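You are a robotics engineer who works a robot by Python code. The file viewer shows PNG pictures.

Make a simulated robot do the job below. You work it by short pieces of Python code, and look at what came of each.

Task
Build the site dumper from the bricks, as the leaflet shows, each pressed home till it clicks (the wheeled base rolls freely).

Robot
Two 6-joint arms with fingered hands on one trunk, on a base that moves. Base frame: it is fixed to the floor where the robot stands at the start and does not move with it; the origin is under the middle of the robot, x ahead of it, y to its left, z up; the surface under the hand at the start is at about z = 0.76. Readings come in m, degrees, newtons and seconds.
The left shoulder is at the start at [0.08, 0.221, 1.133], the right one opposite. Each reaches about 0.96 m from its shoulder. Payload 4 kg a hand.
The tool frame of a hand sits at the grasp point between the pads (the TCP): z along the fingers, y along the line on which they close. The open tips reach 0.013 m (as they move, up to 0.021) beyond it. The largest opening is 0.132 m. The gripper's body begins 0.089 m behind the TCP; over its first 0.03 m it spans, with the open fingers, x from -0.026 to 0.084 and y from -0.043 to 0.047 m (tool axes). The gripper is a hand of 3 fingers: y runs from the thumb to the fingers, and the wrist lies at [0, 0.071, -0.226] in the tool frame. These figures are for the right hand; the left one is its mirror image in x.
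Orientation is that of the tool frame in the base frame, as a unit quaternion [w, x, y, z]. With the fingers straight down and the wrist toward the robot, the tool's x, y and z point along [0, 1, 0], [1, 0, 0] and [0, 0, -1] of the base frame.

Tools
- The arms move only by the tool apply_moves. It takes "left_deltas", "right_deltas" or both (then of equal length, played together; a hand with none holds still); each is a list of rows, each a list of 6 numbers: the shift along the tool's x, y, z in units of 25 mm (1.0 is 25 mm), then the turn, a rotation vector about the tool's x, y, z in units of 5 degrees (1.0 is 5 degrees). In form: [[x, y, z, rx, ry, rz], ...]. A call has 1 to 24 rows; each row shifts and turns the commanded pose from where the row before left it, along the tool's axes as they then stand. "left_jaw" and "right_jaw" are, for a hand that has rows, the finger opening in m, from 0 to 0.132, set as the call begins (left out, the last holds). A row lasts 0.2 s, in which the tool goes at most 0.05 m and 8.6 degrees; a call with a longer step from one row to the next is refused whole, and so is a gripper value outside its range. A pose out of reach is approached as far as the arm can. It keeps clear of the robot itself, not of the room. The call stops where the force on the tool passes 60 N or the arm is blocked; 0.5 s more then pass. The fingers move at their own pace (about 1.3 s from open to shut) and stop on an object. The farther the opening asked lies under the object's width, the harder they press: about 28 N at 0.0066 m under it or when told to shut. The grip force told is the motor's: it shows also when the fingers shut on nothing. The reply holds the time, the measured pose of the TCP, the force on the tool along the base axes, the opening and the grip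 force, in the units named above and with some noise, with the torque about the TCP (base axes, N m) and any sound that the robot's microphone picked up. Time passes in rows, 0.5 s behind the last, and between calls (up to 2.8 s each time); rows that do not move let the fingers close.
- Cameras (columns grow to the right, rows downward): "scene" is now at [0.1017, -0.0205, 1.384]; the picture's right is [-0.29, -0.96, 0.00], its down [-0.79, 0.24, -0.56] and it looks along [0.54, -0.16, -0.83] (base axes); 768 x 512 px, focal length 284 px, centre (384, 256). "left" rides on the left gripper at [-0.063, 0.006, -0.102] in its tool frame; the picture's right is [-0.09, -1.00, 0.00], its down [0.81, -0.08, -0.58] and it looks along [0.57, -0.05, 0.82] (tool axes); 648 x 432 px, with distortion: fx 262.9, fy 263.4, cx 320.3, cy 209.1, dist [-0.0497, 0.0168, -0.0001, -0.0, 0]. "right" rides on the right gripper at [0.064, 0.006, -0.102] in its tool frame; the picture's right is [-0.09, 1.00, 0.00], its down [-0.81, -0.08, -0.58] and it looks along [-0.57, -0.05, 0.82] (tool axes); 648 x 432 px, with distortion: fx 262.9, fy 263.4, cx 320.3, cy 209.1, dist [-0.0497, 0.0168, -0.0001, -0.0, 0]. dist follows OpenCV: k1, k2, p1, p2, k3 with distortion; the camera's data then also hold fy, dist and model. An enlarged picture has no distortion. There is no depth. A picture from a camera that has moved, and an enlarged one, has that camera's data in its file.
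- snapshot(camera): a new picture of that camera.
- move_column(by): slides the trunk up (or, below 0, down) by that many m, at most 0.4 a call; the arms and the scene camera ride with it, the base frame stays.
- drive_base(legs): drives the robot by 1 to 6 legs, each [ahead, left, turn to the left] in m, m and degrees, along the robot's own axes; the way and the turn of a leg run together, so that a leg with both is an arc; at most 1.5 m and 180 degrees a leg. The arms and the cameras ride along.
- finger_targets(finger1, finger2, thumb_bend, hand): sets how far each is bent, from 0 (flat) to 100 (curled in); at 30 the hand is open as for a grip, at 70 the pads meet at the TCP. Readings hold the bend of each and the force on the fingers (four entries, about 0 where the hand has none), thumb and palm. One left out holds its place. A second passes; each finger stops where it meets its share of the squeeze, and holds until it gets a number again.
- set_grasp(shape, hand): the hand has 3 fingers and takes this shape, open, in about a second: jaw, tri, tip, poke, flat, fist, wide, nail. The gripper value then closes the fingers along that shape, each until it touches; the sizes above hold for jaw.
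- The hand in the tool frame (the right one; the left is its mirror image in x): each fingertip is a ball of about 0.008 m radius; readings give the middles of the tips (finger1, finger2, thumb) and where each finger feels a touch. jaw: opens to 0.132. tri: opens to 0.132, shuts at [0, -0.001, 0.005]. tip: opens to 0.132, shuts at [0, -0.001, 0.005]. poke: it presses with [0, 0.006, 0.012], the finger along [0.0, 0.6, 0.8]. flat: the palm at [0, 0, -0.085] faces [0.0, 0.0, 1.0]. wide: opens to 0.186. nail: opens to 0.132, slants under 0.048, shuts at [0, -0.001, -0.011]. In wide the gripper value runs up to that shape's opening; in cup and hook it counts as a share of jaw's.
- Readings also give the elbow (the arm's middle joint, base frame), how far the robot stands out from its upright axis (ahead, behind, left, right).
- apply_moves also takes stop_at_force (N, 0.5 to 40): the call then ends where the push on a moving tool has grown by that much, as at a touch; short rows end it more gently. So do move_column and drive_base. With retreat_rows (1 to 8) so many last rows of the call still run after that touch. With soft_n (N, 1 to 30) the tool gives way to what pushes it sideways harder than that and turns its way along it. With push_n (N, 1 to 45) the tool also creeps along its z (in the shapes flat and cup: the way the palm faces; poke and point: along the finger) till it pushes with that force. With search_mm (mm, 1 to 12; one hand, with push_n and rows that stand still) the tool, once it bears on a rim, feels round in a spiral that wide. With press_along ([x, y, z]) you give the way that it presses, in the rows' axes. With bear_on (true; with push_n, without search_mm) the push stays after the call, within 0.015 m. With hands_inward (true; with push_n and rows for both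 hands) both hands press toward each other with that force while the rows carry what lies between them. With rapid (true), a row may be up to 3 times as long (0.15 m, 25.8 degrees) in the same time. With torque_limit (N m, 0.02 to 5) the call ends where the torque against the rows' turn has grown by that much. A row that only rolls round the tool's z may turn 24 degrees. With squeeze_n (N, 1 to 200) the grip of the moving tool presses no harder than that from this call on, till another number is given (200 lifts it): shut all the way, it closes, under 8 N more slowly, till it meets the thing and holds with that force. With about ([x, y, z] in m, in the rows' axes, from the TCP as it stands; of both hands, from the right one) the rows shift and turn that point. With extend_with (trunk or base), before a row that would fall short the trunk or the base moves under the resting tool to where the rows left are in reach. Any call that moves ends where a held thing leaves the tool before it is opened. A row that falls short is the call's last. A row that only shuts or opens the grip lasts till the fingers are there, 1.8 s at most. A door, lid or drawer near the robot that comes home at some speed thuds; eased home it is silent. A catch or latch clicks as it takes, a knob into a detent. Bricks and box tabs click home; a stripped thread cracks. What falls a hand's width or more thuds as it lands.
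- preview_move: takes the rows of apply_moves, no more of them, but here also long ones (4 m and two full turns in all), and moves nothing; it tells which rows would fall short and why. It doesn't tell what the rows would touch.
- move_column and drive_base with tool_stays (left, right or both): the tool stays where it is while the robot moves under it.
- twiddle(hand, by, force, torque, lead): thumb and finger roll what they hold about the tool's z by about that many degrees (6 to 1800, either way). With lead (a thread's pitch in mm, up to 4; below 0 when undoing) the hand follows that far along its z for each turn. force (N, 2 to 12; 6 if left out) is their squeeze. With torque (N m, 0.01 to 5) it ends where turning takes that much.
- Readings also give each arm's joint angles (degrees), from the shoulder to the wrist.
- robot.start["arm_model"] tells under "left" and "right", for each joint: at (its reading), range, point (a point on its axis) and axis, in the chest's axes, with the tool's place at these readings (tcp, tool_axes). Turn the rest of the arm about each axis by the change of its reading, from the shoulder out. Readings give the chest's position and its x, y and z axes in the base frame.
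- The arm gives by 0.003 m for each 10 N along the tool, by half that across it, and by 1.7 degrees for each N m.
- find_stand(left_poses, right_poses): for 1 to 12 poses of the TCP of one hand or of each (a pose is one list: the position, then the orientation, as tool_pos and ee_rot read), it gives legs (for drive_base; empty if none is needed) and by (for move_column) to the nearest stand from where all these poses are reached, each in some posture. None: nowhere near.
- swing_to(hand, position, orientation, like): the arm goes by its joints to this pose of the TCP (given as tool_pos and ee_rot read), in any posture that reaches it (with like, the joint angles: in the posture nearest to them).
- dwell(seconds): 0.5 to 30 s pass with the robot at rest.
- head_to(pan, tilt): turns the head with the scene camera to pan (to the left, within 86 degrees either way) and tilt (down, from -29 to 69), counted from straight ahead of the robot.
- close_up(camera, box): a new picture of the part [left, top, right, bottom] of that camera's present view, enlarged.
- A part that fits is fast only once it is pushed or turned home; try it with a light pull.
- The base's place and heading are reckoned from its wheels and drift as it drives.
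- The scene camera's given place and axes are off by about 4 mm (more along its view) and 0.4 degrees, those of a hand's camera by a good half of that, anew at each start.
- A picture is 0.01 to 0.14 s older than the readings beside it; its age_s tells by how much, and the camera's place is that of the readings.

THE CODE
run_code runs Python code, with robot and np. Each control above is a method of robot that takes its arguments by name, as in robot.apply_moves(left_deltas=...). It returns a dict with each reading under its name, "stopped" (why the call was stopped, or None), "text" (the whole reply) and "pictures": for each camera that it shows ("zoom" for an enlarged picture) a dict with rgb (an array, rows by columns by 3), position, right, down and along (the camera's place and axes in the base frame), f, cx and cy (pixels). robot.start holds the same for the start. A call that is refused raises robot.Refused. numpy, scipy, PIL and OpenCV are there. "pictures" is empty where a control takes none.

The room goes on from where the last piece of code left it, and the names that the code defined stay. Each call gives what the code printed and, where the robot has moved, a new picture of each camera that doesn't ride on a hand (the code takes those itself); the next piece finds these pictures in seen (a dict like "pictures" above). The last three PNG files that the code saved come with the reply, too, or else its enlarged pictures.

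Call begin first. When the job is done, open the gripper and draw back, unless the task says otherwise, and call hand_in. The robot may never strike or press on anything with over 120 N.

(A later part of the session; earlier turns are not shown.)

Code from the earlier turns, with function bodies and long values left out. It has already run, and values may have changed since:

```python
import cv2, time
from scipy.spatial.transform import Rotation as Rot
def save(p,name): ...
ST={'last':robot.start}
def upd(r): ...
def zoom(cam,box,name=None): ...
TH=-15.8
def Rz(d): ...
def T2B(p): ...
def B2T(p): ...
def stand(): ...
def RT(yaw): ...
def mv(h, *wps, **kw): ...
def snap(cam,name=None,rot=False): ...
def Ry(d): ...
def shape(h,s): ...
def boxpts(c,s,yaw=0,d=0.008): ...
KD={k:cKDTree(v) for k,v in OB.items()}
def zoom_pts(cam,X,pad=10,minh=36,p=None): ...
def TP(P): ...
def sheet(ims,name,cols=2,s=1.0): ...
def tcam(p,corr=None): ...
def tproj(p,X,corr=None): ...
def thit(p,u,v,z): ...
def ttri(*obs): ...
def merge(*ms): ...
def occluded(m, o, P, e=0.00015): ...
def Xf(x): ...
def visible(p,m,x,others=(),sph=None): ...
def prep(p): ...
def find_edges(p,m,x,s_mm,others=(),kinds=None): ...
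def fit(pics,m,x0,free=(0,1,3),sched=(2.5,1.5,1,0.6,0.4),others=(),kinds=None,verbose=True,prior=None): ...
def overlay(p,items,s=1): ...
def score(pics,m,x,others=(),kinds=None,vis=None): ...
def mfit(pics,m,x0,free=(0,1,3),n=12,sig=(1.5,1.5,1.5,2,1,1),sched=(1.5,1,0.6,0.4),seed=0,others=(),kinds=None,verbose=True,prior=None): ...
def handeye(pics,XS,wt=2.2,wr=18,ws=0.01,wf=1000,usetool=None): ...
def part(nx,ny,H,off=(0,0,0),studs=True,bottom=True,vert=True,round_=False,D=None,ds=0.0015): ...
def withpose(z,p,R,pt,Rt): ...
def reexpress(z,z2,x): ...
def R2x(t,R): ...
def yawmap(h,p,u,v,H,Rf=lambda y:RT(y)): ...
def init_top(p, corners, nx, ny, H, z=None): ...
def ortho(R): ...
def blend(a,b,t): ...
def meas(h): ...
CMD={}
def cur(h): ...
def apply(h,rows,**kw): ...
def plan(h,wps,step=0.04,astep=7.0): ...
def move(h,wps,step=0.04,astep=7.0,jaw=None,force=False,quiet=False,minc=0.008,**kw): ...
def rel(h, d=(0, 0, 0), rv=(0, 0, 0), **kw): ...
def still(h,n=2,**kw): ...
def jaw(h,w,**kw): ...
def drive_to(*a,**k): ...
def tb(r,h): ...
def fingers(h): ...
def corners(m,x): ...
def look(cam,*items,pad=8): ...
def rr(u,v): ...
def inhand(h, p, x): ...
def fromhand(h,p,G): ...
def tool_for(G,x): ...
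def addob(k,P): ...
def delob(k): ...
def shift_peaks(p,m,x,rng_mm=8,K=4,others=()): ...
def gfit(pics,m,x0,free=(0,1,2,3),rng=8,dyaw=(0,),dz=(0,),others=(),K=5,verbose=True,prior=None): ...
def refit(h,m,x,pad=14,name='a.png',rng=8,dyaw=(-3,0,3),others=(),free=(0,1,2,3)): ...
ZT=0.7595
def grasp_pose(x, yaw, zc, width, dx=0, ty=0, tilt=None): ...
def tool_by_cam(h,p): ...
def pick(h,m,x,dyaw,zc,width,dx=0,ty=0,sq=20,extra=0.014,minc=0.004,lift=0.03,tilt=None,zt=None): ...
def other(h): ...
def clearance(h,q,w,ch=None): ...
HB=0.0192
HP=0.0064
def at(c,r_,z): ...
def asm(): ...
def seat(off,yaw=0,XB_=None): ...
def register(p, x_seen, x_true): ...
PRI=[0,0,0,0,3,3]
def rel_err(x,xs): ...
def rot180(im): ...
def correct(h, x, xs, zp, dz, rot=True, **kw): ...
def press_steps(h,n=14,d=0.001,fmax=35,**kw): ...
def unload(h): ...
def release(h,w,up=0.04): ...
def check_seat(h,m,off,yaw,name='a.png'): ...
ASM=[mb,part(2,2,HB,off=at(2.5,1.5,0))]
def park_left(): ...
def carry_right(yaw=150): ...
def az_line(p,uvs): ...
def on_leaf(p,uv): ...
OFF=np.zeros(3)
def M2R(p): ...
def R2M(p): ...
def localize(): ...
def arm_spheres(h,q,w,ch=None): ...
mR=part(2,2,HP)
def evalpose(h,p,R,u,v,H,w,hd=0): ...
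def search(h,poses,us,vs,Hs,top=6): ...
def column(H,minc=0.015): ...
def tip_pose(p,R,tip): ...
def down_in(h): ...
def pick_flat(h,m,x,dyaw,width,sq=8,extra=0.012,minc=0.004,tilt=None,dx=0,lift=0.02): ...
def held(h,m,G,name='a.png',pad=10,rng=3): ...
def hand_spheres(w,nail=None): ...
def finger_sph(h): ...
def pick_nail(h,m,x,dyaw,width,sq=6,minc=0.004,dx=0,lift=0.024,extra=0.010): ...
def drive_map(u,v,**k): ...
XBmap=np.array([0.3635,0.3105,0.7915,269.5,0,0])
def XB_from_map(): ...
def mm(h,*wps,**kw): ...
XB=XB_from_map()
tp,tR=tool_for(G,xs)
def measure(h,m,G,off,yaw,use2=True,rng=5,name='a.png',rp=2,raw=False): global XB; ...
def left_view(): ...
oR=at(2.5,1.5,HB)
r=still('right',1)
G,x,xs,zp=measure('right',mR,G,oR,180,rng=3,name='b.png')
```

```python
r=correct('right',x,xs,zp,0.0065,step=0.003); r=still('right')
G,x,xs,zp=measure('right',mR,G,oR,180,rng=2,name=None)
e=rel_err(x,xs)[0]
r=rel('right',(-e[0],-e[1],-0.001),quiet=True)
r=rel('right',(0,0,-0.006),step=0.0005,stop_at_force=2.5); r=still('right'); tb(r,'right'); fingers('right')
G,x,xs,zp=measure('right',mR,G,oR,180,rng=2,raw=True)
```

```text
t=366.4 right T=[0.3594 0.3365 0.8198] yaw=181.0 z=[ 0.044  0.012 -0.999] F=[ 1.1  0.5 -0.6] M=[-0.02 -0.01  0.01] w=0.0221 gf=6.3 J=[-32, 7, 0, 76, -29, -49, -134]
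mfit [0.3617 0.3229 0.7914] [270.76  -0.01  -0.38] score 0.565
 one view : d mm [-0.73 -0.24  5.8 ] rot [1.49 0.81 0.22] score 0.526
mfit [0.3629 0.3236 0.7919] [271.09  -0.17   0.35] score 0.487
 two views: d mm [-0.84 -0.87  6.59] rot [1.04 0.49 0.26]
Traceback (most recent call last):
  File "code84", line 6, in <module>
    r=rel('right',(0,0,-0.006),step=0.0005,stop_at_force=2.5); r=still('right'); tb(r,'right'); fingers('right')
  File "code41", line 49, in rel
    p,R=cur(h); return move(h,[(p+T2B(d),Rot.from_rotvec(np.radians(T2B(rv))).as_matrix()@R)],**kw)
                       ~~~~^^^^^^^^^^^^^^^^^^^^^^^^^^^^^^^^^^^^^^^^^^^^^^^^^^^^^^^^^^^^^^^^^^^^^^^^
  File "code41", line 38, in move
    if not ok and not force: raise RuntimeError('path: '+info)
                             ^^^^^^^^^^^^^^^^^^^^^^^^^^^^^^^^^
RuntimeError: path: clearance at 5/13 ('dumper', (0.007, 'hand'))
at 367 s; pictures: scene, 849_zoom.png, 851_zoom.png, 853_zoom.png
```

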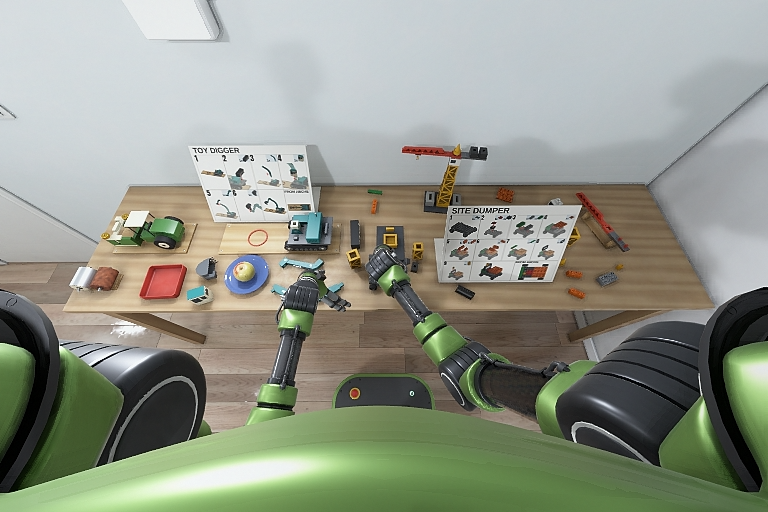

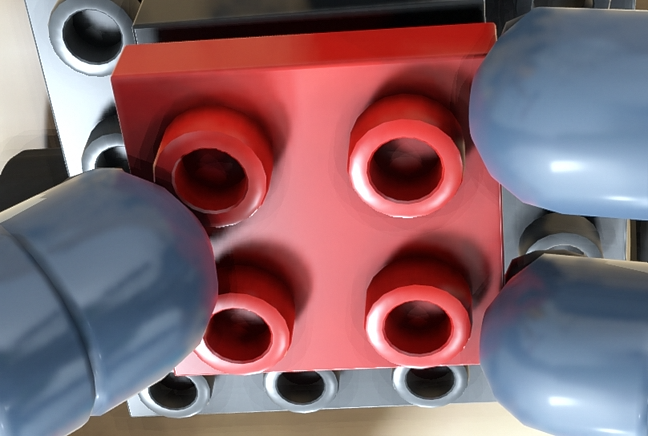

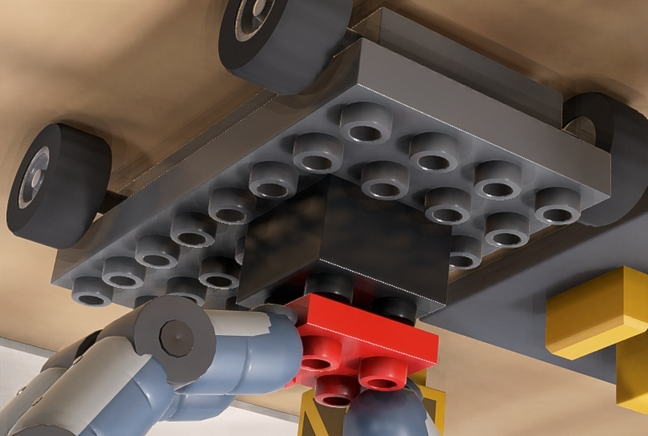

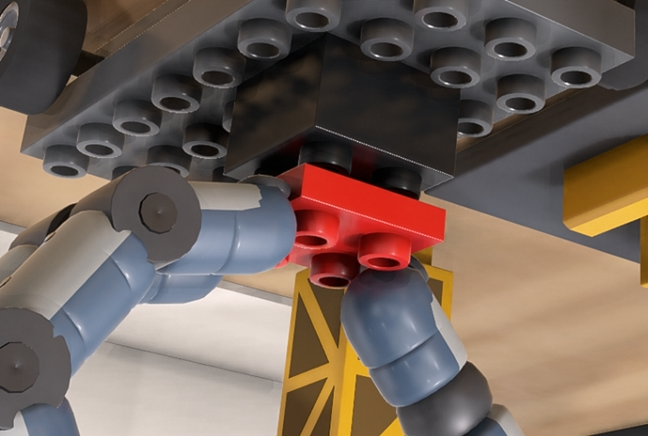

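```python
delob('dumper')
r=still('right',1); G,x,xs,zp=measure('right',mR,G,oR,180,rng=2,name=None)
e=rel_err(x,xs)[0]
if np.hypot(e[0],e[1])>0.0007: r=rel('right',(-e[0]*.7,-e[1]*.7,0),quiet=True)
r=rel('right',(0,0,-0.006),step=0.0005,stop_at_force=2.5); r=still('right'); tb(r,'right'); fingers('right')
G,x,xs,zp=measure('right',mR,G,oR,180,rng=2,raw=True)
```

```text
mfit [0.3611 0.3221 0.7923] [270.8    0.01  -0.17] score 0.565
 one view : d mm [0.43 0.37 4.19] rot [ 1.46  0.26 -0.1 ] score 0.524
mfit [0.3628 0.3236 0.7919] [271.09  -0.17   0.33] score 0.483
 two views: d mm [ 0.19 -0.3   4.98] rot [1.01 0.3  0.22]
t=369.2 right T=[0.3614 0.3377 0.818 ] yaw=181.0 z=[ 0.045  0.014 -0.999] F=[-0.8  0.5 -0.4] M=[ 0.01 -0.01 -0.01] w=0.0221 gf=5.2 J=[-32, 7, 0, 75, -29, -48, -133] >> stopped in row 5 (right hand): the force on the tool changed by as much as was asked; the commanded pose now lies on the row's line, as far along as the tool got
t=369.6 right T=[0.3612 0.3377 0.8181] yaw=181.0 z=[ 0.045  0.014 -0.999] F=[-0.2 -0.7 -0.2] M=[ 0.01 -0.01 -0.01] w=0.0221 gf=6.0 J=[-32, 7, 0, 75, -29, -48, -133]
  tips [[0.012, 0.0192, -0.0113], [-0.0112, 0.0191, -0.0116], [-0.0001, -0.0195, -0.0133]] forces [2.1, 2.6, 0.1, 0.0, 4.7, 0.1] touch [[0.0111, 0.0131, -0.0035], [-0.0103, 0.0137, -0.0046], [-0.0037, -0.0175, -0.002]]
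mfit [0.3611 0.3231 0.7919] [270.81   0.12  -0.29] score 0.568
 one view : d mm [ 1.49 -0.07  3.99] rot [1.48 0.01 0.01] score 0.525
mfit [0.3629 0.3244 0.7919] [271.11  -0.16   0.35] score 0.483
 two views: d mm [ 1.23 -0.65  4.76] rot [1.35 0.47 0.31]
at 370 s; pictures: scene, a.png
```

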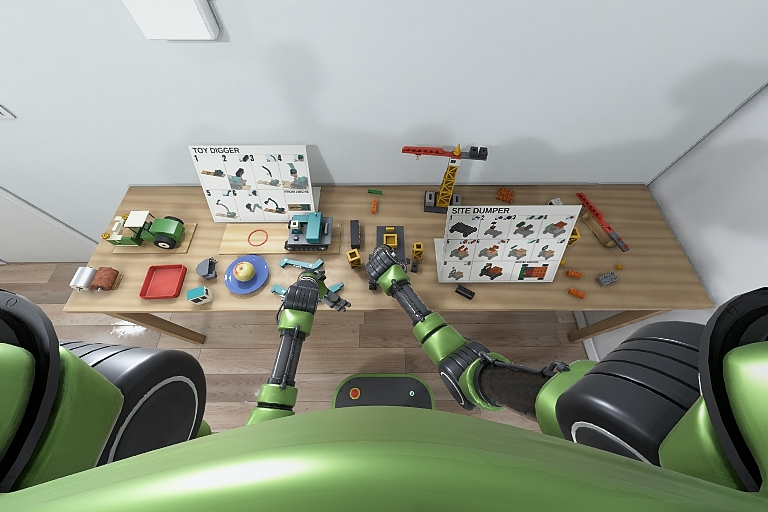

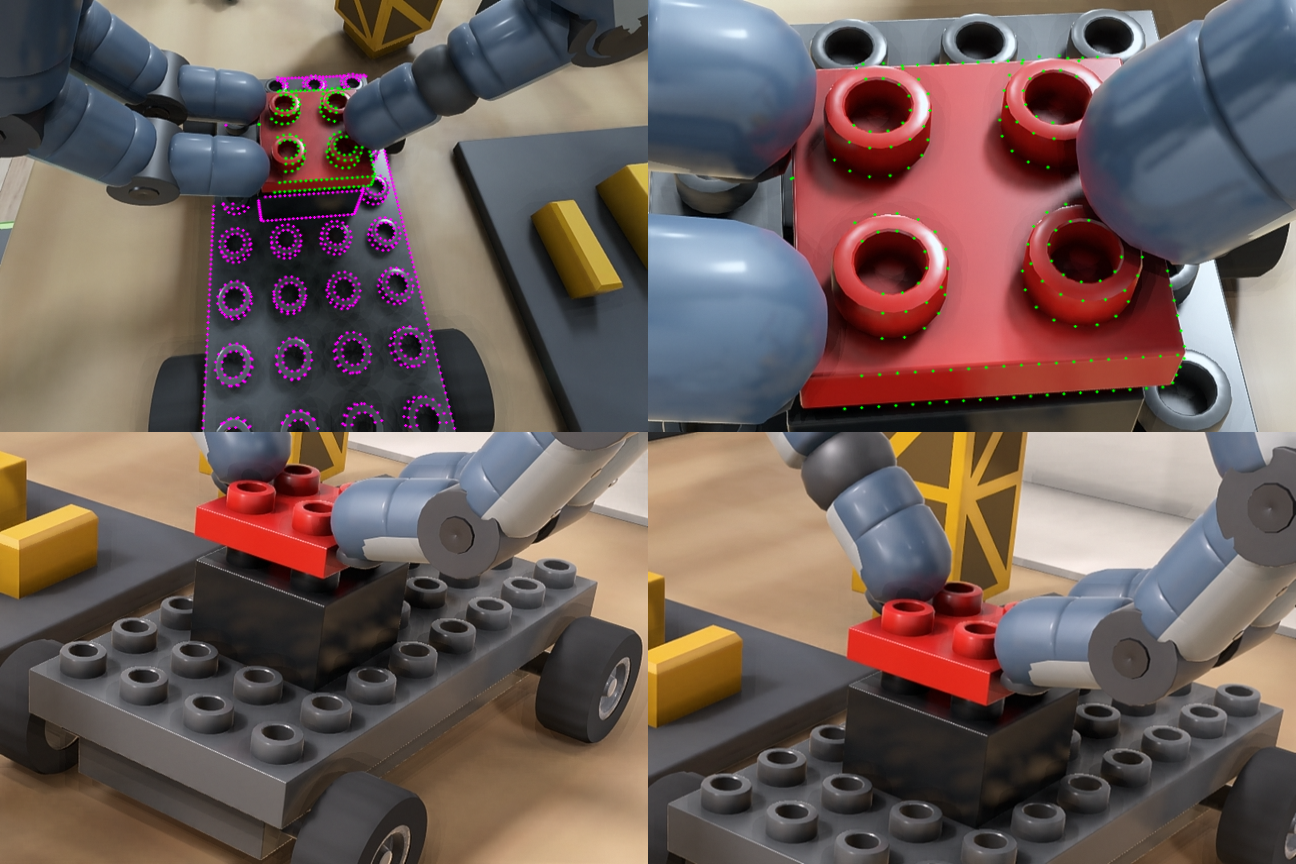

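```python
r=rel('right',(-0.001,0.0003,0),quiet=True); r=still('right',1)
G,x,xs,zp=measure('right',mR,G,oR,180,rng=2,use2=False,name=None)
r=still('right',8,push_n=4,press_along=down_in('right')); tb(r,'right'); fingers('right')
G,x,xs,zp=measure('right',mR,G,oR,180,rng=2,raw=True)
```

```text
mfit [0.361  0.3226 0.7921] [270.35   0.03  -0.27] score 0.569
 one view : d mm [-0.16  0.68  3.27] rot [1.59 0.67 0.61] score 0.522
t=372.5 right T=[0.3603 0.3389 0.8156] yaw=180.8 z=[ 0.047  0.01  -0.999] F=[-0.8  0.3  4.6] M=[ 0.01 -0.04 -0.02] w=0.0225 gf=6.3 J=[-32, 7, 0, 75, -30, -48, -133]
  tips [[0.012, 0.0192, -0.0113], [-0.0112, 0.0191, -0.0116], [-0.0001, -0.0195, -0.0133]] forces [3.4, 3.1, 0.0, 0.0, 7.1, 0.0] touch [[0.0107, 0.0134, -0.004], [-0.0104, 0.0139, -0.0046], [-0.0032, -0.017, -0.0025]]
mfit [0.3609 0.3218 0.7911] [270.52   0.02  -0.28] score 0.568
 one view : d mm [-0.08  0.69  2.75] rot [1.53 0.47 0.45] score 0.517
mfit [0.363  0.3246 0.792 ] [270.84  -0.1    0.37] score 0.479
 two views: d mm [-0.3   0.06  3.55] rot [1.33 0.65 0.61]
at 373 s; pictures: scene, a.png
```

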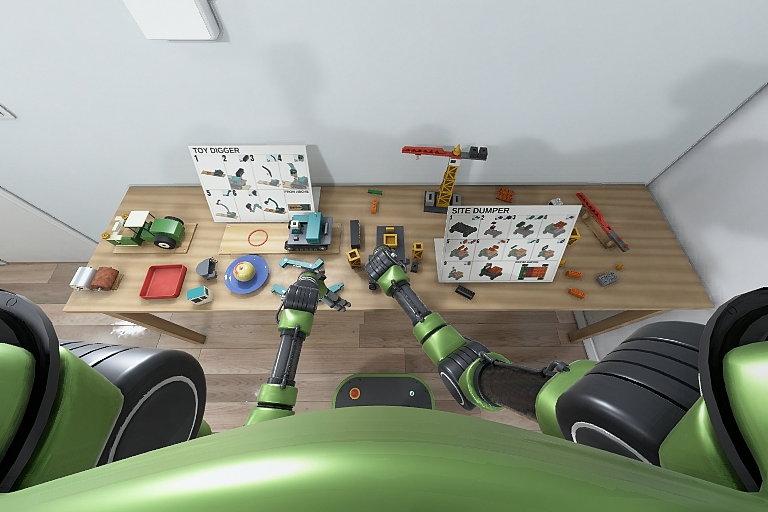

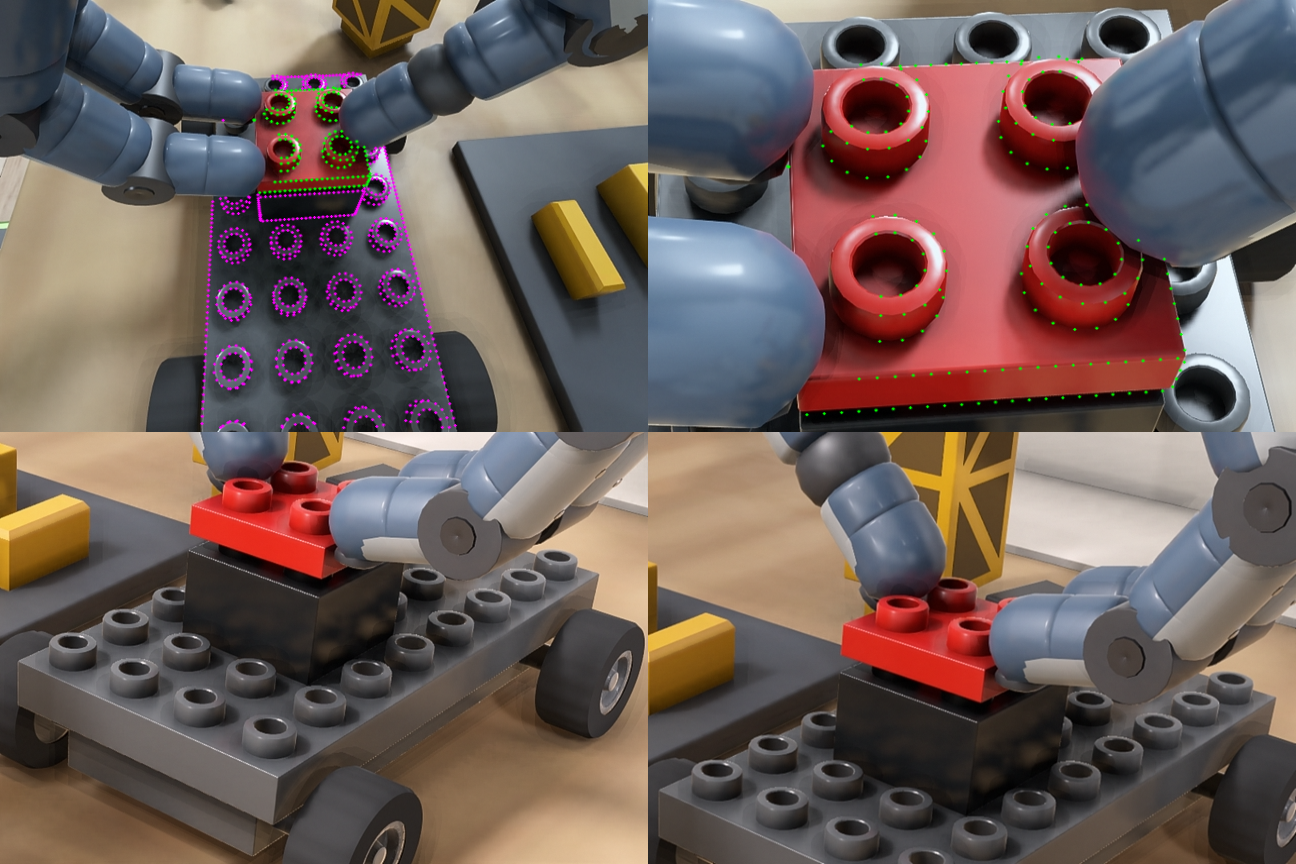

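```python
def push_stages(h,Fs,n=6,**kw):
    for F in Fs:
        r=still(h,n,push_n=F,press_along=down_in(h),**kw); tb(r,h); fingers(h)
        if 'click' in r['text'] or r['stopped']: break
    return r
r=push_stages('right',(9,13))
G,x,xs,zp=measure('right',mR,G,oR,180,rng=2,raw=True)
```

```text
t=374.0 right T=[0.3602 0.3389 0.8154] yaw=180.8 z=[ 0.048  0.011 -0.999] F=[-0.8 -0.3  8.5] M=[ 0.03 -0.06 -0.02] w=0.023 gf=5.6 J=[-32, 7, 0, 74, -30, -48, -133]
  tips [[0.012, 0.0192, -0.0113], [-0.0125, 0.0186, -0.0118], [-0.0001, -0.0195, -0.0133]] forces [4.7, 4.4, 0.1, 0.0, 9.2, 0.0] touch [[0.0106, 0.0135, -0.0056], [-0.0102, 0.0141, -0.0043], [-0.003, -0.0175, -0.0032]]
t=375.6 right T=[0.36   0.3387 0.8132] yaw=180.8 z=[ 0.048  0.011 -0.999] F=[-1.8 -0.1 11.2] M=[-0.01 -0.    0.01] w=0.0229 gf=4.7 J=[-32, 8, 0, 74, -30, -47, -132]
  tips [[0.012, 0.0192, -0.0113], [-0.012, 0.0198, -0.0114], [0.0, -0.0185, -0.0137]] forces [4.1, 5.3, 0.0, 0.1, 9.4, 0.0] touch [[0.0107, 0.0136, -0.0049], [-0.0106, 0.0143, -0.0052], [0.0024, -0.0168, -0.0047]]
mfit [0.3621 0.324  0.7916] [270.4    0.02  -0.15] score 0.578
 one view : d mm [ 0.21  0.71 -0.  ] rot [ 1.52 -0.98  0.31] score 0.524
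mfit [0.3628 0.3252 0.792 ] [270.77   0.02   0.34] score 0.482
 two views: d mm [0.13 0.1  0.66] rot [ 1.16 -1.34  0.48]
at 376 s; pictures: scene, a.png
```

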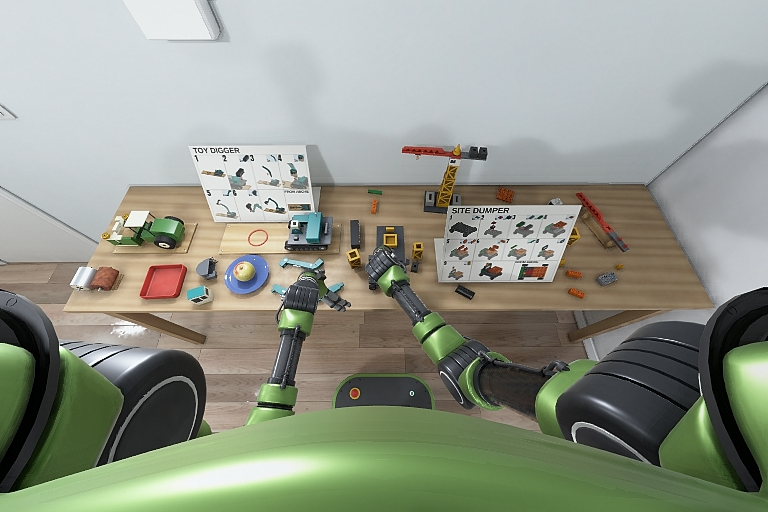

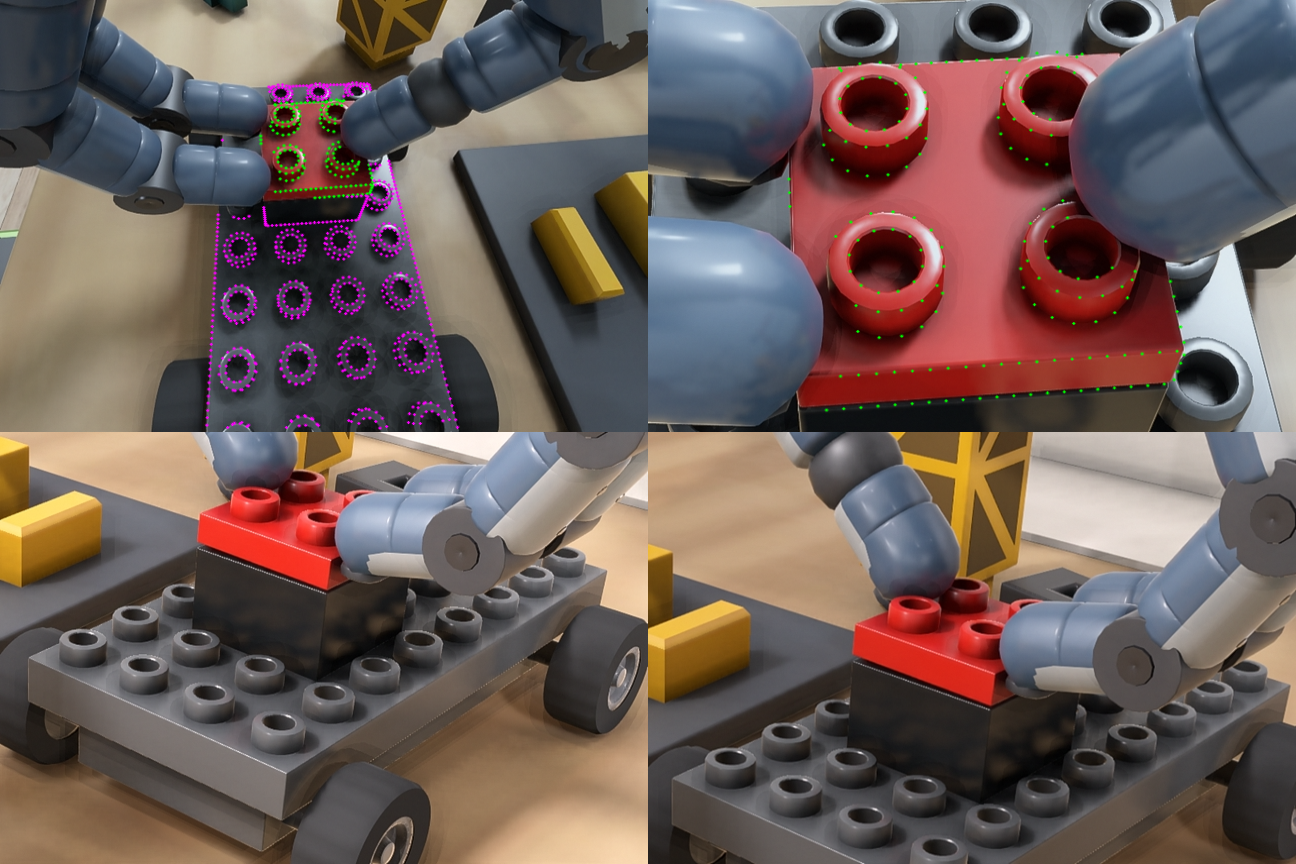

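```python
r=push_stages('right',(16,19,22))
G,x,xs,zp=measure('right',mR,G,oR,180,rng=2,raw=True)
```

```text
t=376.9 right T=[0.3607 0.3398 0.812 ] yaw=181.0 z=[ 0.051  0.012 -0.999] F=[-3.   0.8 15.7] M=[-0.05  0.02  0.01] w=0.0233 gf=4.9 J=[-32, 8, 0, 73, -30, -47, -132] >> heard: click
  tips [[0.012, 0.0187, -0.0116], [-0.012, 0.0198, -0.0114], [0.0, -0.0185, -0.0137]] forces [5.8, 7.1, 0.0, 0.0, 13.8, 0.1] touch [[0.0114, 0.0147, -0.0064], [-0.0115, 0.0138, -0.0063], [0.0002, -0.0171, -0.0039]]
mfit [0.3617 0.3231 0.792 ] [270.47   0.11  -0.18] score 0.580
 one view : d mm [ 0.25  0.77 -0.79] rot [ 0.75 -0.12  0.27] score 0.533
mfit [0.3624 0.3257 0.792 ] [270.71   0.06   0.33] score 0.482
 two views: d mm [ 0.09 -0.05  0.14] rot [ 0.18 -0.22  0.32]
at 377 s; pictures: scene, a.png
```

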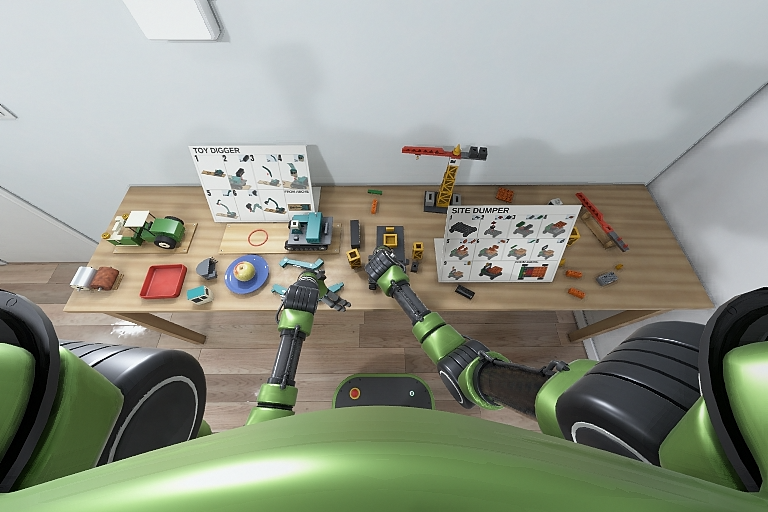

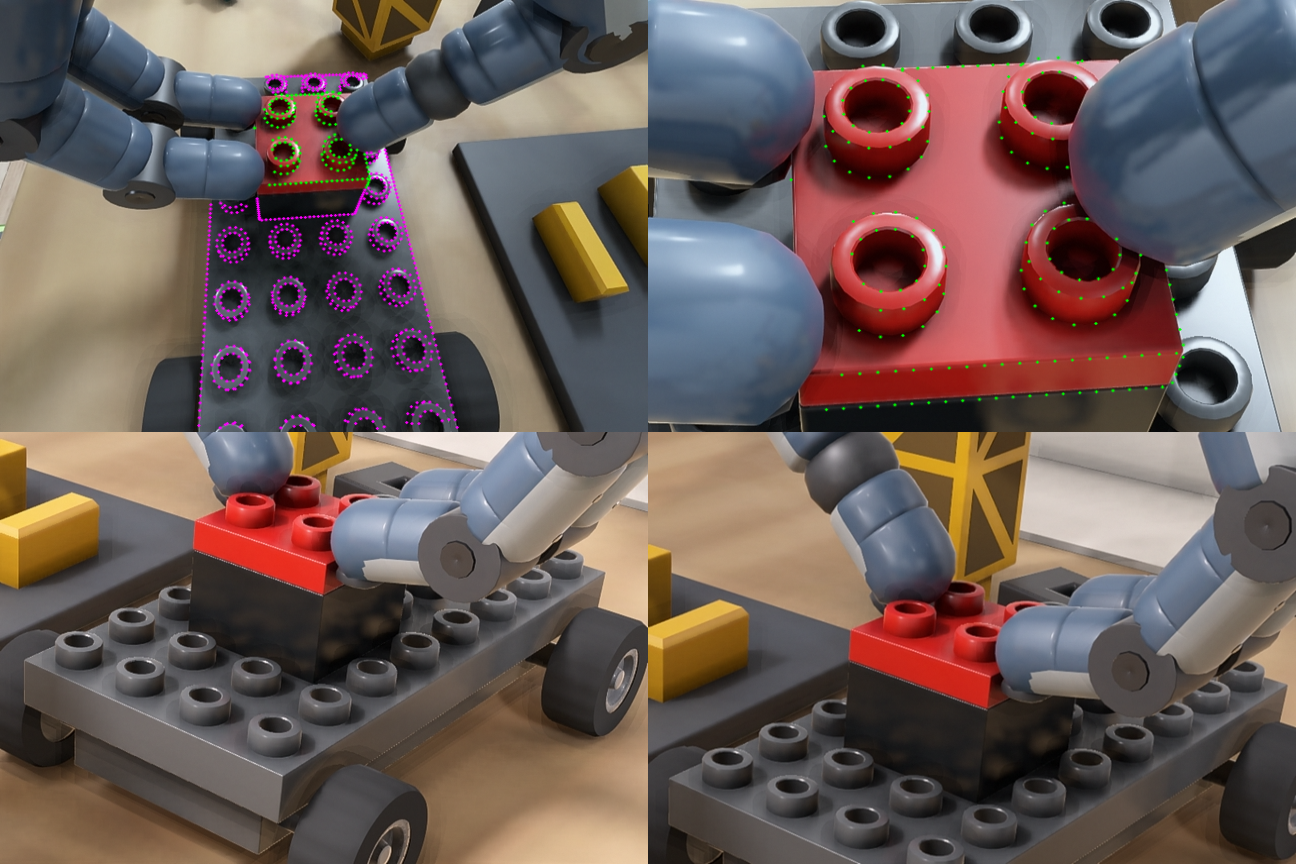

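```python
r=release('right',0.046,0.06); r=shape('right','jaw'); ST['nail']=False
ASM.append(part(2,2,HP,off=oR))
def save_XB():
    global XBmap
    XBmap=np.r_[R2M(XB[:3]),XB[3]-OFF[2],0,0]; print('XBmap',XBmap)
save_XB()
addob('gcw1',boxpts((.622,-.113,.773),(.062,.035,.028),-35))
OFF_=OFF.copy(); OFF[:]=0
for h in ('right','left'):
  for yaw in (101,191,281):
    for ty in (0,):
      w=0.046 if yaw==191 else 0.078
      print(h,yaw,ty); search(h,[((0.594,-0.012,0.779),RT(yaw)@Ry(ty),w)],(0.0,0.07,0.14),(-0.2,0.0,0.15,0.3,0.45,0.6),(1.36,1.44,1.52,1.58),2)
OFF[:]=OFF_
```

```text
t=378.8 right T=[0.3609 0.3385 0.8141] yaw=180.8 z=[ 0.043  0.011 -0.999] F=[ 0.1  0.8 -0.8] M=[-0.02  0.05 -0.01] w=0.0215 gf=4.9 J=[-32, 7, 0, 74, -30, -48, -133]
t=382.4 right T=[0.3611 0.3384 0.8743] yaw=180.8 z=[ 0.046  0.011 -0.999] F=[0.6 0.4 0.2] M=[-0.01  0.01 -0.03] w=0.0454 gf=0.1 J=[-32, 6, 0, 87, -26, -57, -139]
XBmap [  0.3673   0.3021   0.792  267.981    0.       0.    ]
right 101 0
   0.2 (0.07, 0.3, 1.58, 5, ('leaflet', (0.006, 'arm')), 7, [3, 33, 0, 7, -58, -47, -60])
   -0.13 (0.0, 0.3, 1.52, 5, ('leaflet', (-0.004, 'arm')), 7, [2, 41, 0, 7, -53, -51, -68])
right 191 0
   -1.13 (0.0, 0.15, 1.52, 3, ('leaflet', (-0.034, 'arm')), 49, [-6, 18, 0, 49, 7, -27, 169])
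   -1.14 (0.0, 0.3, 1.52, 37, ('leaflet', (-0.035, 'arm')), 46, [13, 20, 0, 46, 30, -32, 135])
right 281 0
   0.09 (0.14, 0.0, 1.58, 31, ('gcw1', (0.002, 'hand')), 33, [-20, 20, 0, 33, 49, -57, 70])
   0.08 (0.14, 0.3, 1.58, 27, ('gcw1', (0.002, 'hand')), 29, [22, 22, 0, 29, 33, -78, 42])
left 101 0
   0.14 (0.07, -0.2, 1.58, 9, ('leaflet', (0.004, 'arm')), 11, [5, 32, 0, 11, 54, -52, 58])
   -0.19 (0.0, -0.2, 1.52, 8, ('leaflet', (-0.006, 'arm')), 10, [4, 39, 0, 10, 50, -56, 65])
left 191 0
   -1.12 (0.0, -0.2, 1.52, 24, ('leaflet', (-0.034, 'arm')), 49, [-6, 18, 0, 49, -22, -30, -148])
   -1.14 (0.07, -0.2, 1.58, 36, ('leaflet', (-0.035, 'arm')), 46, [-7, 11, 0, 46, -32, -22, -136])
left 281 0
   0.09 (0.14, -0.2, 1.58, 36, ('gcw1', (0.002, 'hand')), 38, [-15, 17, 0, 38, -36, -78, -49])
   0.08 (0.14, 0.0, 1.52, 24, ('gcw1', (0.002, 'hand')), 29, [-38, 30, 0, 29, -25, -91, -34])
at 384 s; pictures: scene
```

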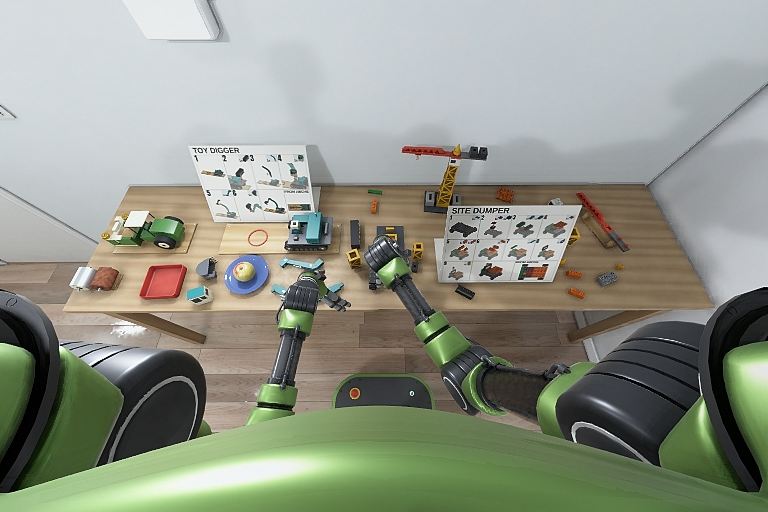

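```python
OFF_=OFF.copy(); OFF[:]=0
def lowest(h,R):
    tips=np.array([[.012,.009,.005],[-.012,.009,.005],[0,-.009,.004]]); z=tips@R[2]; return tips[z.argmin()]
res=[]
t0=time.time()
for h in ('left','right'):
  for yaw in range(120,280,15):
    for lean in (35,45,55):
      for ldir in (75,90,105):   # heading toward which the wrist leans
        ax=T2B([-np.sin(np.radians(ldir)),np.cos(np.radians(ldir)),0]); R=Rot.from_rotvec(ax*np.radians(lean)).as_matrix()@RT(yaw)
        tip=lowest(h,R); ps=[B2T(T2B(p)-R@tip) for p in ((0.591,0.004,0.7885),(0.62,0.21,0.7885))]
        Hs=hand_spheres(0.004,False); W=(Hs[:,:3]@R.T+T2B(ps[0]))@Rz(-TH).T
        hc=min([(t.query(W)[0]-Hs[:,3]).min() for k,t in KD.items()]); zc=(W[29:,2]-Hs[29:,3]).min()-0.76
        if hc<0.025 or zc<0.025: continue
        for u in (0.0,0.12):
          for v in ((0.1,0.25) if h=='left' else (0.55,0.7)):
            for H in (1.3,1.45):
              E=[evalpose(h,p,R,u,v,H,0.004) for p in ps]
              if any(e is None for e in E): continue
              mg=min(e[0] for e in E); cl=min((e[1] for e in E),key=lambda c:c[1][0])
              if mg>15 and min(e[2][1] for e in E)>-12: res.append((cl[1][0],h,yaw,lean,ldir,u,v,H,mg,cl[0],round(zc,3),E[0][2]))
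OFF[:]=OFF_
print(time.time()-t0,len(res))
for o in sorted(res,key=lambda o:-o[0])[:25]: print(o)
```

```text
0.5484495162963867 0
at 384 s; pictures: none, as the robot has not moved
```

```python
OFF_=OFF.copy(); OFF[:]=0
res=[]
for yaw in range(0,360,15):
    for lean in (0,15,25,35,45,55):
      for ldir in ((0,) if lean==0 else range(0,360,30)):
        ax=T2B([-np.sin(np.radians(ldir)),np.cos(np.radians(ldir)),0]); R=Rot.from_rotvec(ax*np.radians(lean)).as_matrix()@RT(yaw)
        tip=lowest('right',R); p=B2T(T2B((0.591,0.004,0.7885))-R@tip)
        Hs=hand_spheres(0.004,False); W=(Hs[:,:3]@R.T+T2B(p))@Rz(-TH).T
        c=sorted([(round((t.query(W)[0]-Hs[:,3]).min(),3),k) for k,t in KD.items()]); zc=(W[29:,2]-Hs[29:,3]).min()-0.76
        if zc>0.02: res.append((c[0][0],yaw,lean,ldir,c[:3],round(zc,3)))
OFF[:]=OFF_
for o in sorted(res,key=lambda o:-o[0])[:30]: print(o)
zoom('scene',[395,130,515,230],'a.png')
pl=snap('left'); z=zoom_pts('left',TP(M2R(np.array([[0.45,0.1,0.76],[0.5,0.1,1.03],[0.75,0.06,0.76],[0.72,0.06,1.05]]))),5); save(dict(rgb=rot180(z['rgb'])),'b.png')
```

```text
(np.float64(0.028), 225, 35, 300, [(np.float64(0.028), 'leaflet'), (np.float64(0.031), 'crane'), (np.float64(0.046), 'gcw1')], np.float64(0.074))
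(np.float64(0.028), 225, 45, 300, [(np.float64(0.028), 'crane'), (np.float64(0.031), 'leaflet'), (np.float64(0.035), 'gcw1')], np.float64(0.055))
(np.float64(0.028), 240, 45, 300, [(np.float64(0.028), 'gcw1'), (np.float64(0.028), 'leaflet'), (np.float64(0.04), 'crane')], np.float64(0.059))
(np.float64(0.027), 240, 35, 300, [(np.float64(0.027), 'leaflet'), (np.float64(0.036), 'gcw1'), (np.float64(0.042), 'crane')], np.float64(0.077))
(np.float64(0.026), 225, 25, 300, [(np.float64(0.026), 'leaflet'), (np.float64(0.03), 'crane'), (np.float64(0.054), 'gcw1')], np.float64(0.091))
(np.float64(0.026), 255, 35, 300, [(np.float64(0.026), 'leaflet'), (np.float64(0.028), 'gcw1'), (np.float64(0.05), 'crane')], np.float64(0.082))
(np.float64(0.025), 135, 35, 300, [(np.float64(0.025), 'crane'), (np.float64(0.027), 'leaflet'), (np.float64(0.04), 'gcw1')], np.float64(0.086))
(np.float64(0.025), 135, 45, 300, [(np.float64(0.025), 'crane'), (np.float64(0.029), 'leaflet'), (np.float64(0.034), 'gcw1')], np.float64(0.071))
(np.float64(0.025), 240, 25, 300, [(np.float64(0.025), 'leaflet'), (np.float64(0.037), 'crane'), (np.float64(0.045), 'gcw1')], np.float64(0.094))
(np.float64(0.025), 255, 25, 300, [(np.float64(0.025), 'leaflet'), (np.float64(0.036), 'gcw1'), (np.float64(0.038), 'crane')], np.float64(0.097))
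(np.float64(0.025), 300, 25, 300, [(np.float64(0.025), 'leaflet'), (np.float64(0.026), 'gcw1'), (np.float64(0.034), 'crane')], np.float64(0.098))
(np.float64(0.024), 135, 55, 300, [(np.float64(0.024), 'crane'), (np.float64(0.027), 'gcw1'), (np.float64(0.031), 'leaflet')], np.float64(0.052))
(np.float64(0.024), 210, 25, 300, [(np.float64(0.024), 'crane'), (np.float64(0.025), 'leaflet'), (np.float64(0.063), 'gcw1')], np.float64(0.09))
(np.float64(0.024), 255, 15, 300, [(np.float64(0.024), 'leaflet'), (np.float64(0.03), 'crane'), (np.float64(0.046), 'gcw1')], np.float64(0.109))
(np.float64(0.024), 270, 25, 300, [(np.float64(0.024), 'leaflet'), (np.float64(0.031), 'gcw1'), (np.float64(0.036), 'crane')], np.float64(0.101))
(np.float64(0.024), 285, 25, 300, [(np.float64(0.024), 'leaflet'), (np.float64(0.031), 'gcw1'), (np.float64(0.039), 'crane')], np.float64(0.099))
(np.float64(0.023), 45, 45, 270, [(np.float64(0.023), 'crane'), (np.float64(0.023), 'leaflet'), (np.float64(0.038), 'gcw1')], np.float64(0.064))
(np.float64(0.023), 285, 35, 300, [(np.float64(0.023), 'gcw1'), (np.float64(0.024), 'leaflet'), (np.float64(0.043), 'crane')], np.float64(0.088))
(np.float64(0.023), 330, 25, 270, [(np.float64(0.023), 'crane'), (np.float64(0.023), 'leaflet'), (np.float64(0.05), 'gcw1')], np.float64(0.094))
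(np.float64(0.022), 120, 55, 300, [(np.float64(0.022), 'gcw1'), (np.float64(0.03), 'crane'), (np.float64(0.034), 'leaflet')], np.float64(0.051))
(np.float64(0.022), 240, 15, 300, [(np.float64(0.022), 'leaflet'), (np.float64(0.034), 'crane'), (np.float64(0.053), 'gcw1')], np.float64(0.107))
(np.float64(0.022), 270, 35, 300, [(np.float64(0.022), 'gcw1'), (np.float64(0.025), 'leaflet'), (np.float64(0.047), 'crane')], np.float64(0.089))
(np.float64(0.021), 270, 15, 270, [(np.float64(0.021), 'leaflet'), (np.float64(0.03), 'crane'), (np.float64(0.039), 'gcw1')], np.float64(0.106))
(np.float64(0.021), 285, 15, 270, [(np.float64(0.021), 'leaflet'), (np.float64(0.027), 'crane'), (np.float64(0.04), 'gcw1')], np.float64(0.107))
(np.float64(0.021), 300, 15, 300, [(np.float64(0.021), 'crane'), (np.float64(0.024), 'leaflet'), (np.float64(0.036), 'gcw1')], np.float64(0.106))
(np.float64(0.021), 315, 25, 270, [(np.float64(0.021), 'crane'), (np.float64(0.026), 'leaflet'), (np.float64(0.041), 'gcw1')], np.float64(0.097))
(np.float64(0.02), 30, 35, 90, [(np.float64(0.02), 'crane'), (np.float64(0.02), 'leaflet'), (np.float64(0.061), 'gcw1')], np.float64(0.077))
(np.float64(0.02), 90, 0, 0, [(np.float64(0.02), 'crane'), (np.float64(0.023), 'leaflet'), (np.float64(0.041), 'gcw1')], np.float64(0.111))
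(np.float64(0.02), 210, 35, 300, [(np.float64(0.02), 'crane'), (np.float64(0.031), 'leaflet'), (np.float64(0.048), 'gcw1')], np.float64(0.072))
(np.float64(0.02), 255, 45, 300, [(np.float64(0.02), 'gcw1'), (np.float64(0.027), 'leaflet'), (np.float64(0.045), 'crane')], np.float64(0.065))
at 384 s; pictures: a.png, b.png
```

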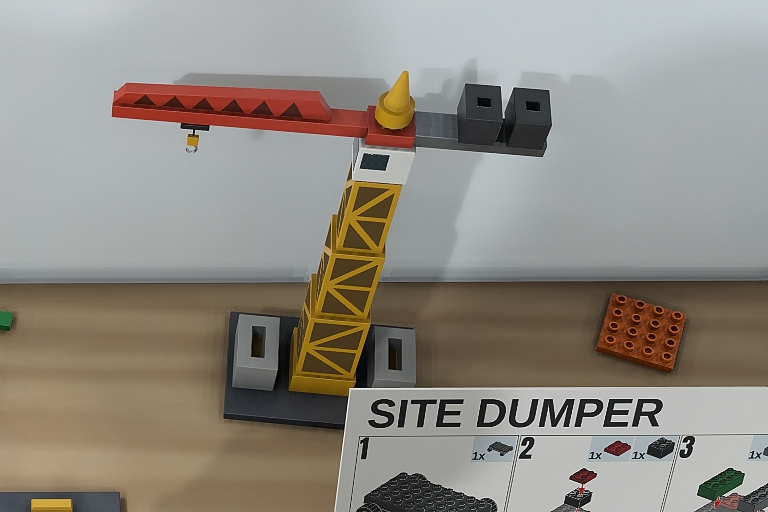

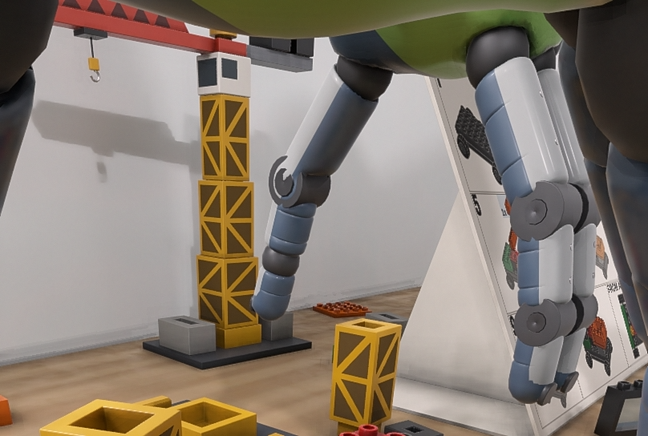

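```python
r=park_left(); snap('left','b.png',rot=True)
r=mm('right',(0.36,0.32,0.94,170),(0.28,0.20,1.0,140))
r=drive_map(-0.17,-0.33)
m24=part(4,2,HB)
xg=np.r_[M2R((0.366,-0.506,ZT)),115+OFF[2],0,0]
r=mm('right',(0.35,-0.50,0.95,125),(0.366,-0.506,0.85,115),jaw=0.085); r=still('right')
xg,z=refit('right',m24,xg,pad=25,rng=12,dyaw=range(-12,13,4)); print(R2M(xg[:3])); snap('right','c.png',rot=True)
```

```text
t=388.8 left T=[-0.0074  0.974   1.1729] yaw=284.6 z=[ 0.073  0.028 -0.997] F=[ 0.3  1.  -0.2] M=[-0.   -0.02  0.  ] w=0.1319 gf=0.0 J=[76, 16, 0, 129, -14, -106, -160]
t=390.8 right T=[0.2791 0.2169 1.0022] yaw=142.4 z=[ 0.002  0.001 -1.   ] F=[-0.5 -0.7  0.4] M=[0.   0.   0.02] w=0.1317 gf=0.1 J=[-27, -5, 0, 121, -36, -96, -124]
stand (array([-0.144 , -0.3038]), 3.1000000000000014) None
localize [14.61 31.32  2.67] inliers 184 of 274
 map stand [-0.1694 -0.3075]
t=397.1 right T=[ 0.3999 -0.4787  0.8513] yaw=117.7 z=[ 0.001 -0.002 -1.   ] F=[ 0.1  0.1 -0.9] M=[-0.01 -0.02  0.03] w=0.0858 gf=0.0 J=[-11, 8, 0, 80, -39, -80, -99]
mfit [ 0.3951 -0.4841  0.7598] [114.74   0.     0.  ] score 0.530
[ 0.3608 -0.5127  0.7598]
at 398 s; pictures: scene, b.png, a.png, c.png
```

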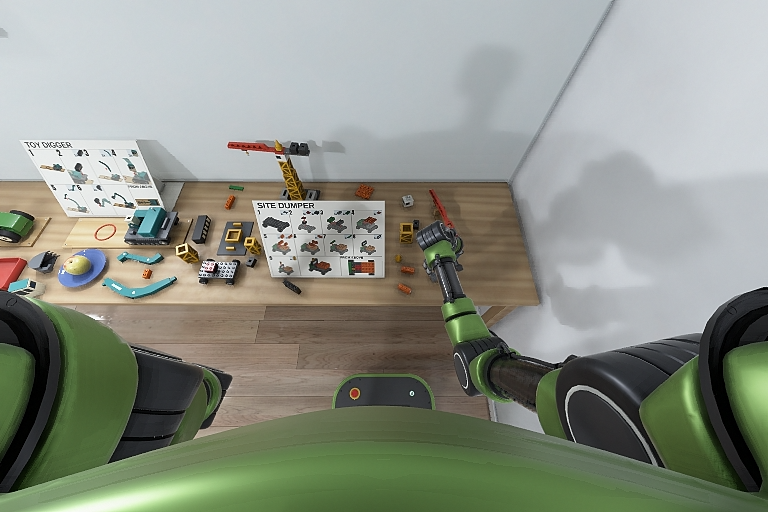

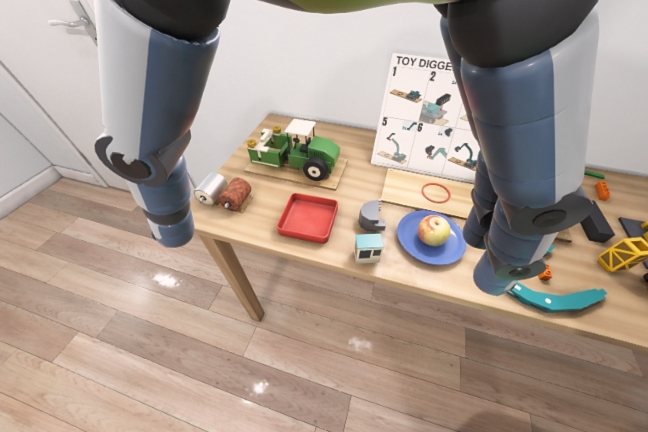

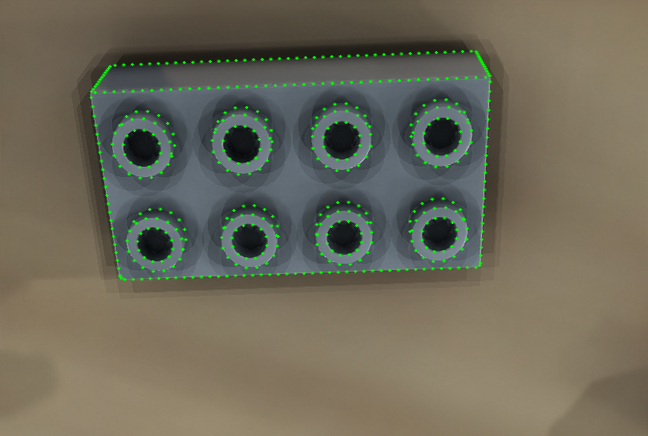

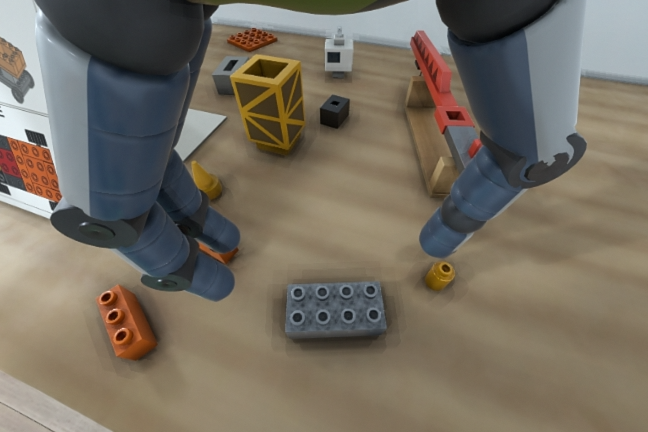

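```python
G=pick('right',m24,xg,0,0.015,0.064,sq=22)
```

```text
mfit [ 0.3944 -0.4848  0.7592] [114.75   0.     0.  ] score 0.480
t=401.2 right T=[ 0.395  -0.4843  0.7794] yaw=114.7 z=[-0.012  0.027 -1.   ] F=[ 0.   0.9 -0.7] M=[ 0.02 -0.02 -0.02] w=0.0789 gf=0.1 J=[-10, 11, 0, 64, -40, -71, -90]
t=403.3 right T=[ 0.3951 -0.4843  0.7792] yaw=114.7 z=[-0.012  0.027 -1.   ] F=[-0.1 -0.7  0.7] M=[0.02 0.01 0.03] w=0.0577 gf=22.0 J=[-10, 11, 0, 64, -40, -71, -90]
  tips [[0.0111, 0.0372, 0.0045], [-0.0119, 0.0365, 0.0054], [0.0007, -0.0382, 0.0031]] forces [10.5, 10.6, 0.0, 0.1, 21.1, 0.0] touch [[0.012, 0.0315, 0.0057], [-0.0112, 0.0324, 0.0047], [-0.0003, -0.0321, 0.0048]]
t=404.6 right T=[ 0.3949 -0.4863  0.809 ] yaw=114.7 z=[-0.012  0.027 -1.   ] F=[-0.8 -0.5 -0.2] M=[-0.01 -0.01 -0.02] w=0.0577 gf=21.7 J=[-9, 9, 0, 72, -39, -75, -94]
mfit [ 0.3943 -0.4857  0.7903] [114.47  -0.37  -0.83] score 0.462
 in hand [0.0001 0.     0.0177] up [ 0.012  0.042 -0.999] X [-0.006  0.999  0.042]
at 405 s; pictures: scene, a.png, b.png
```

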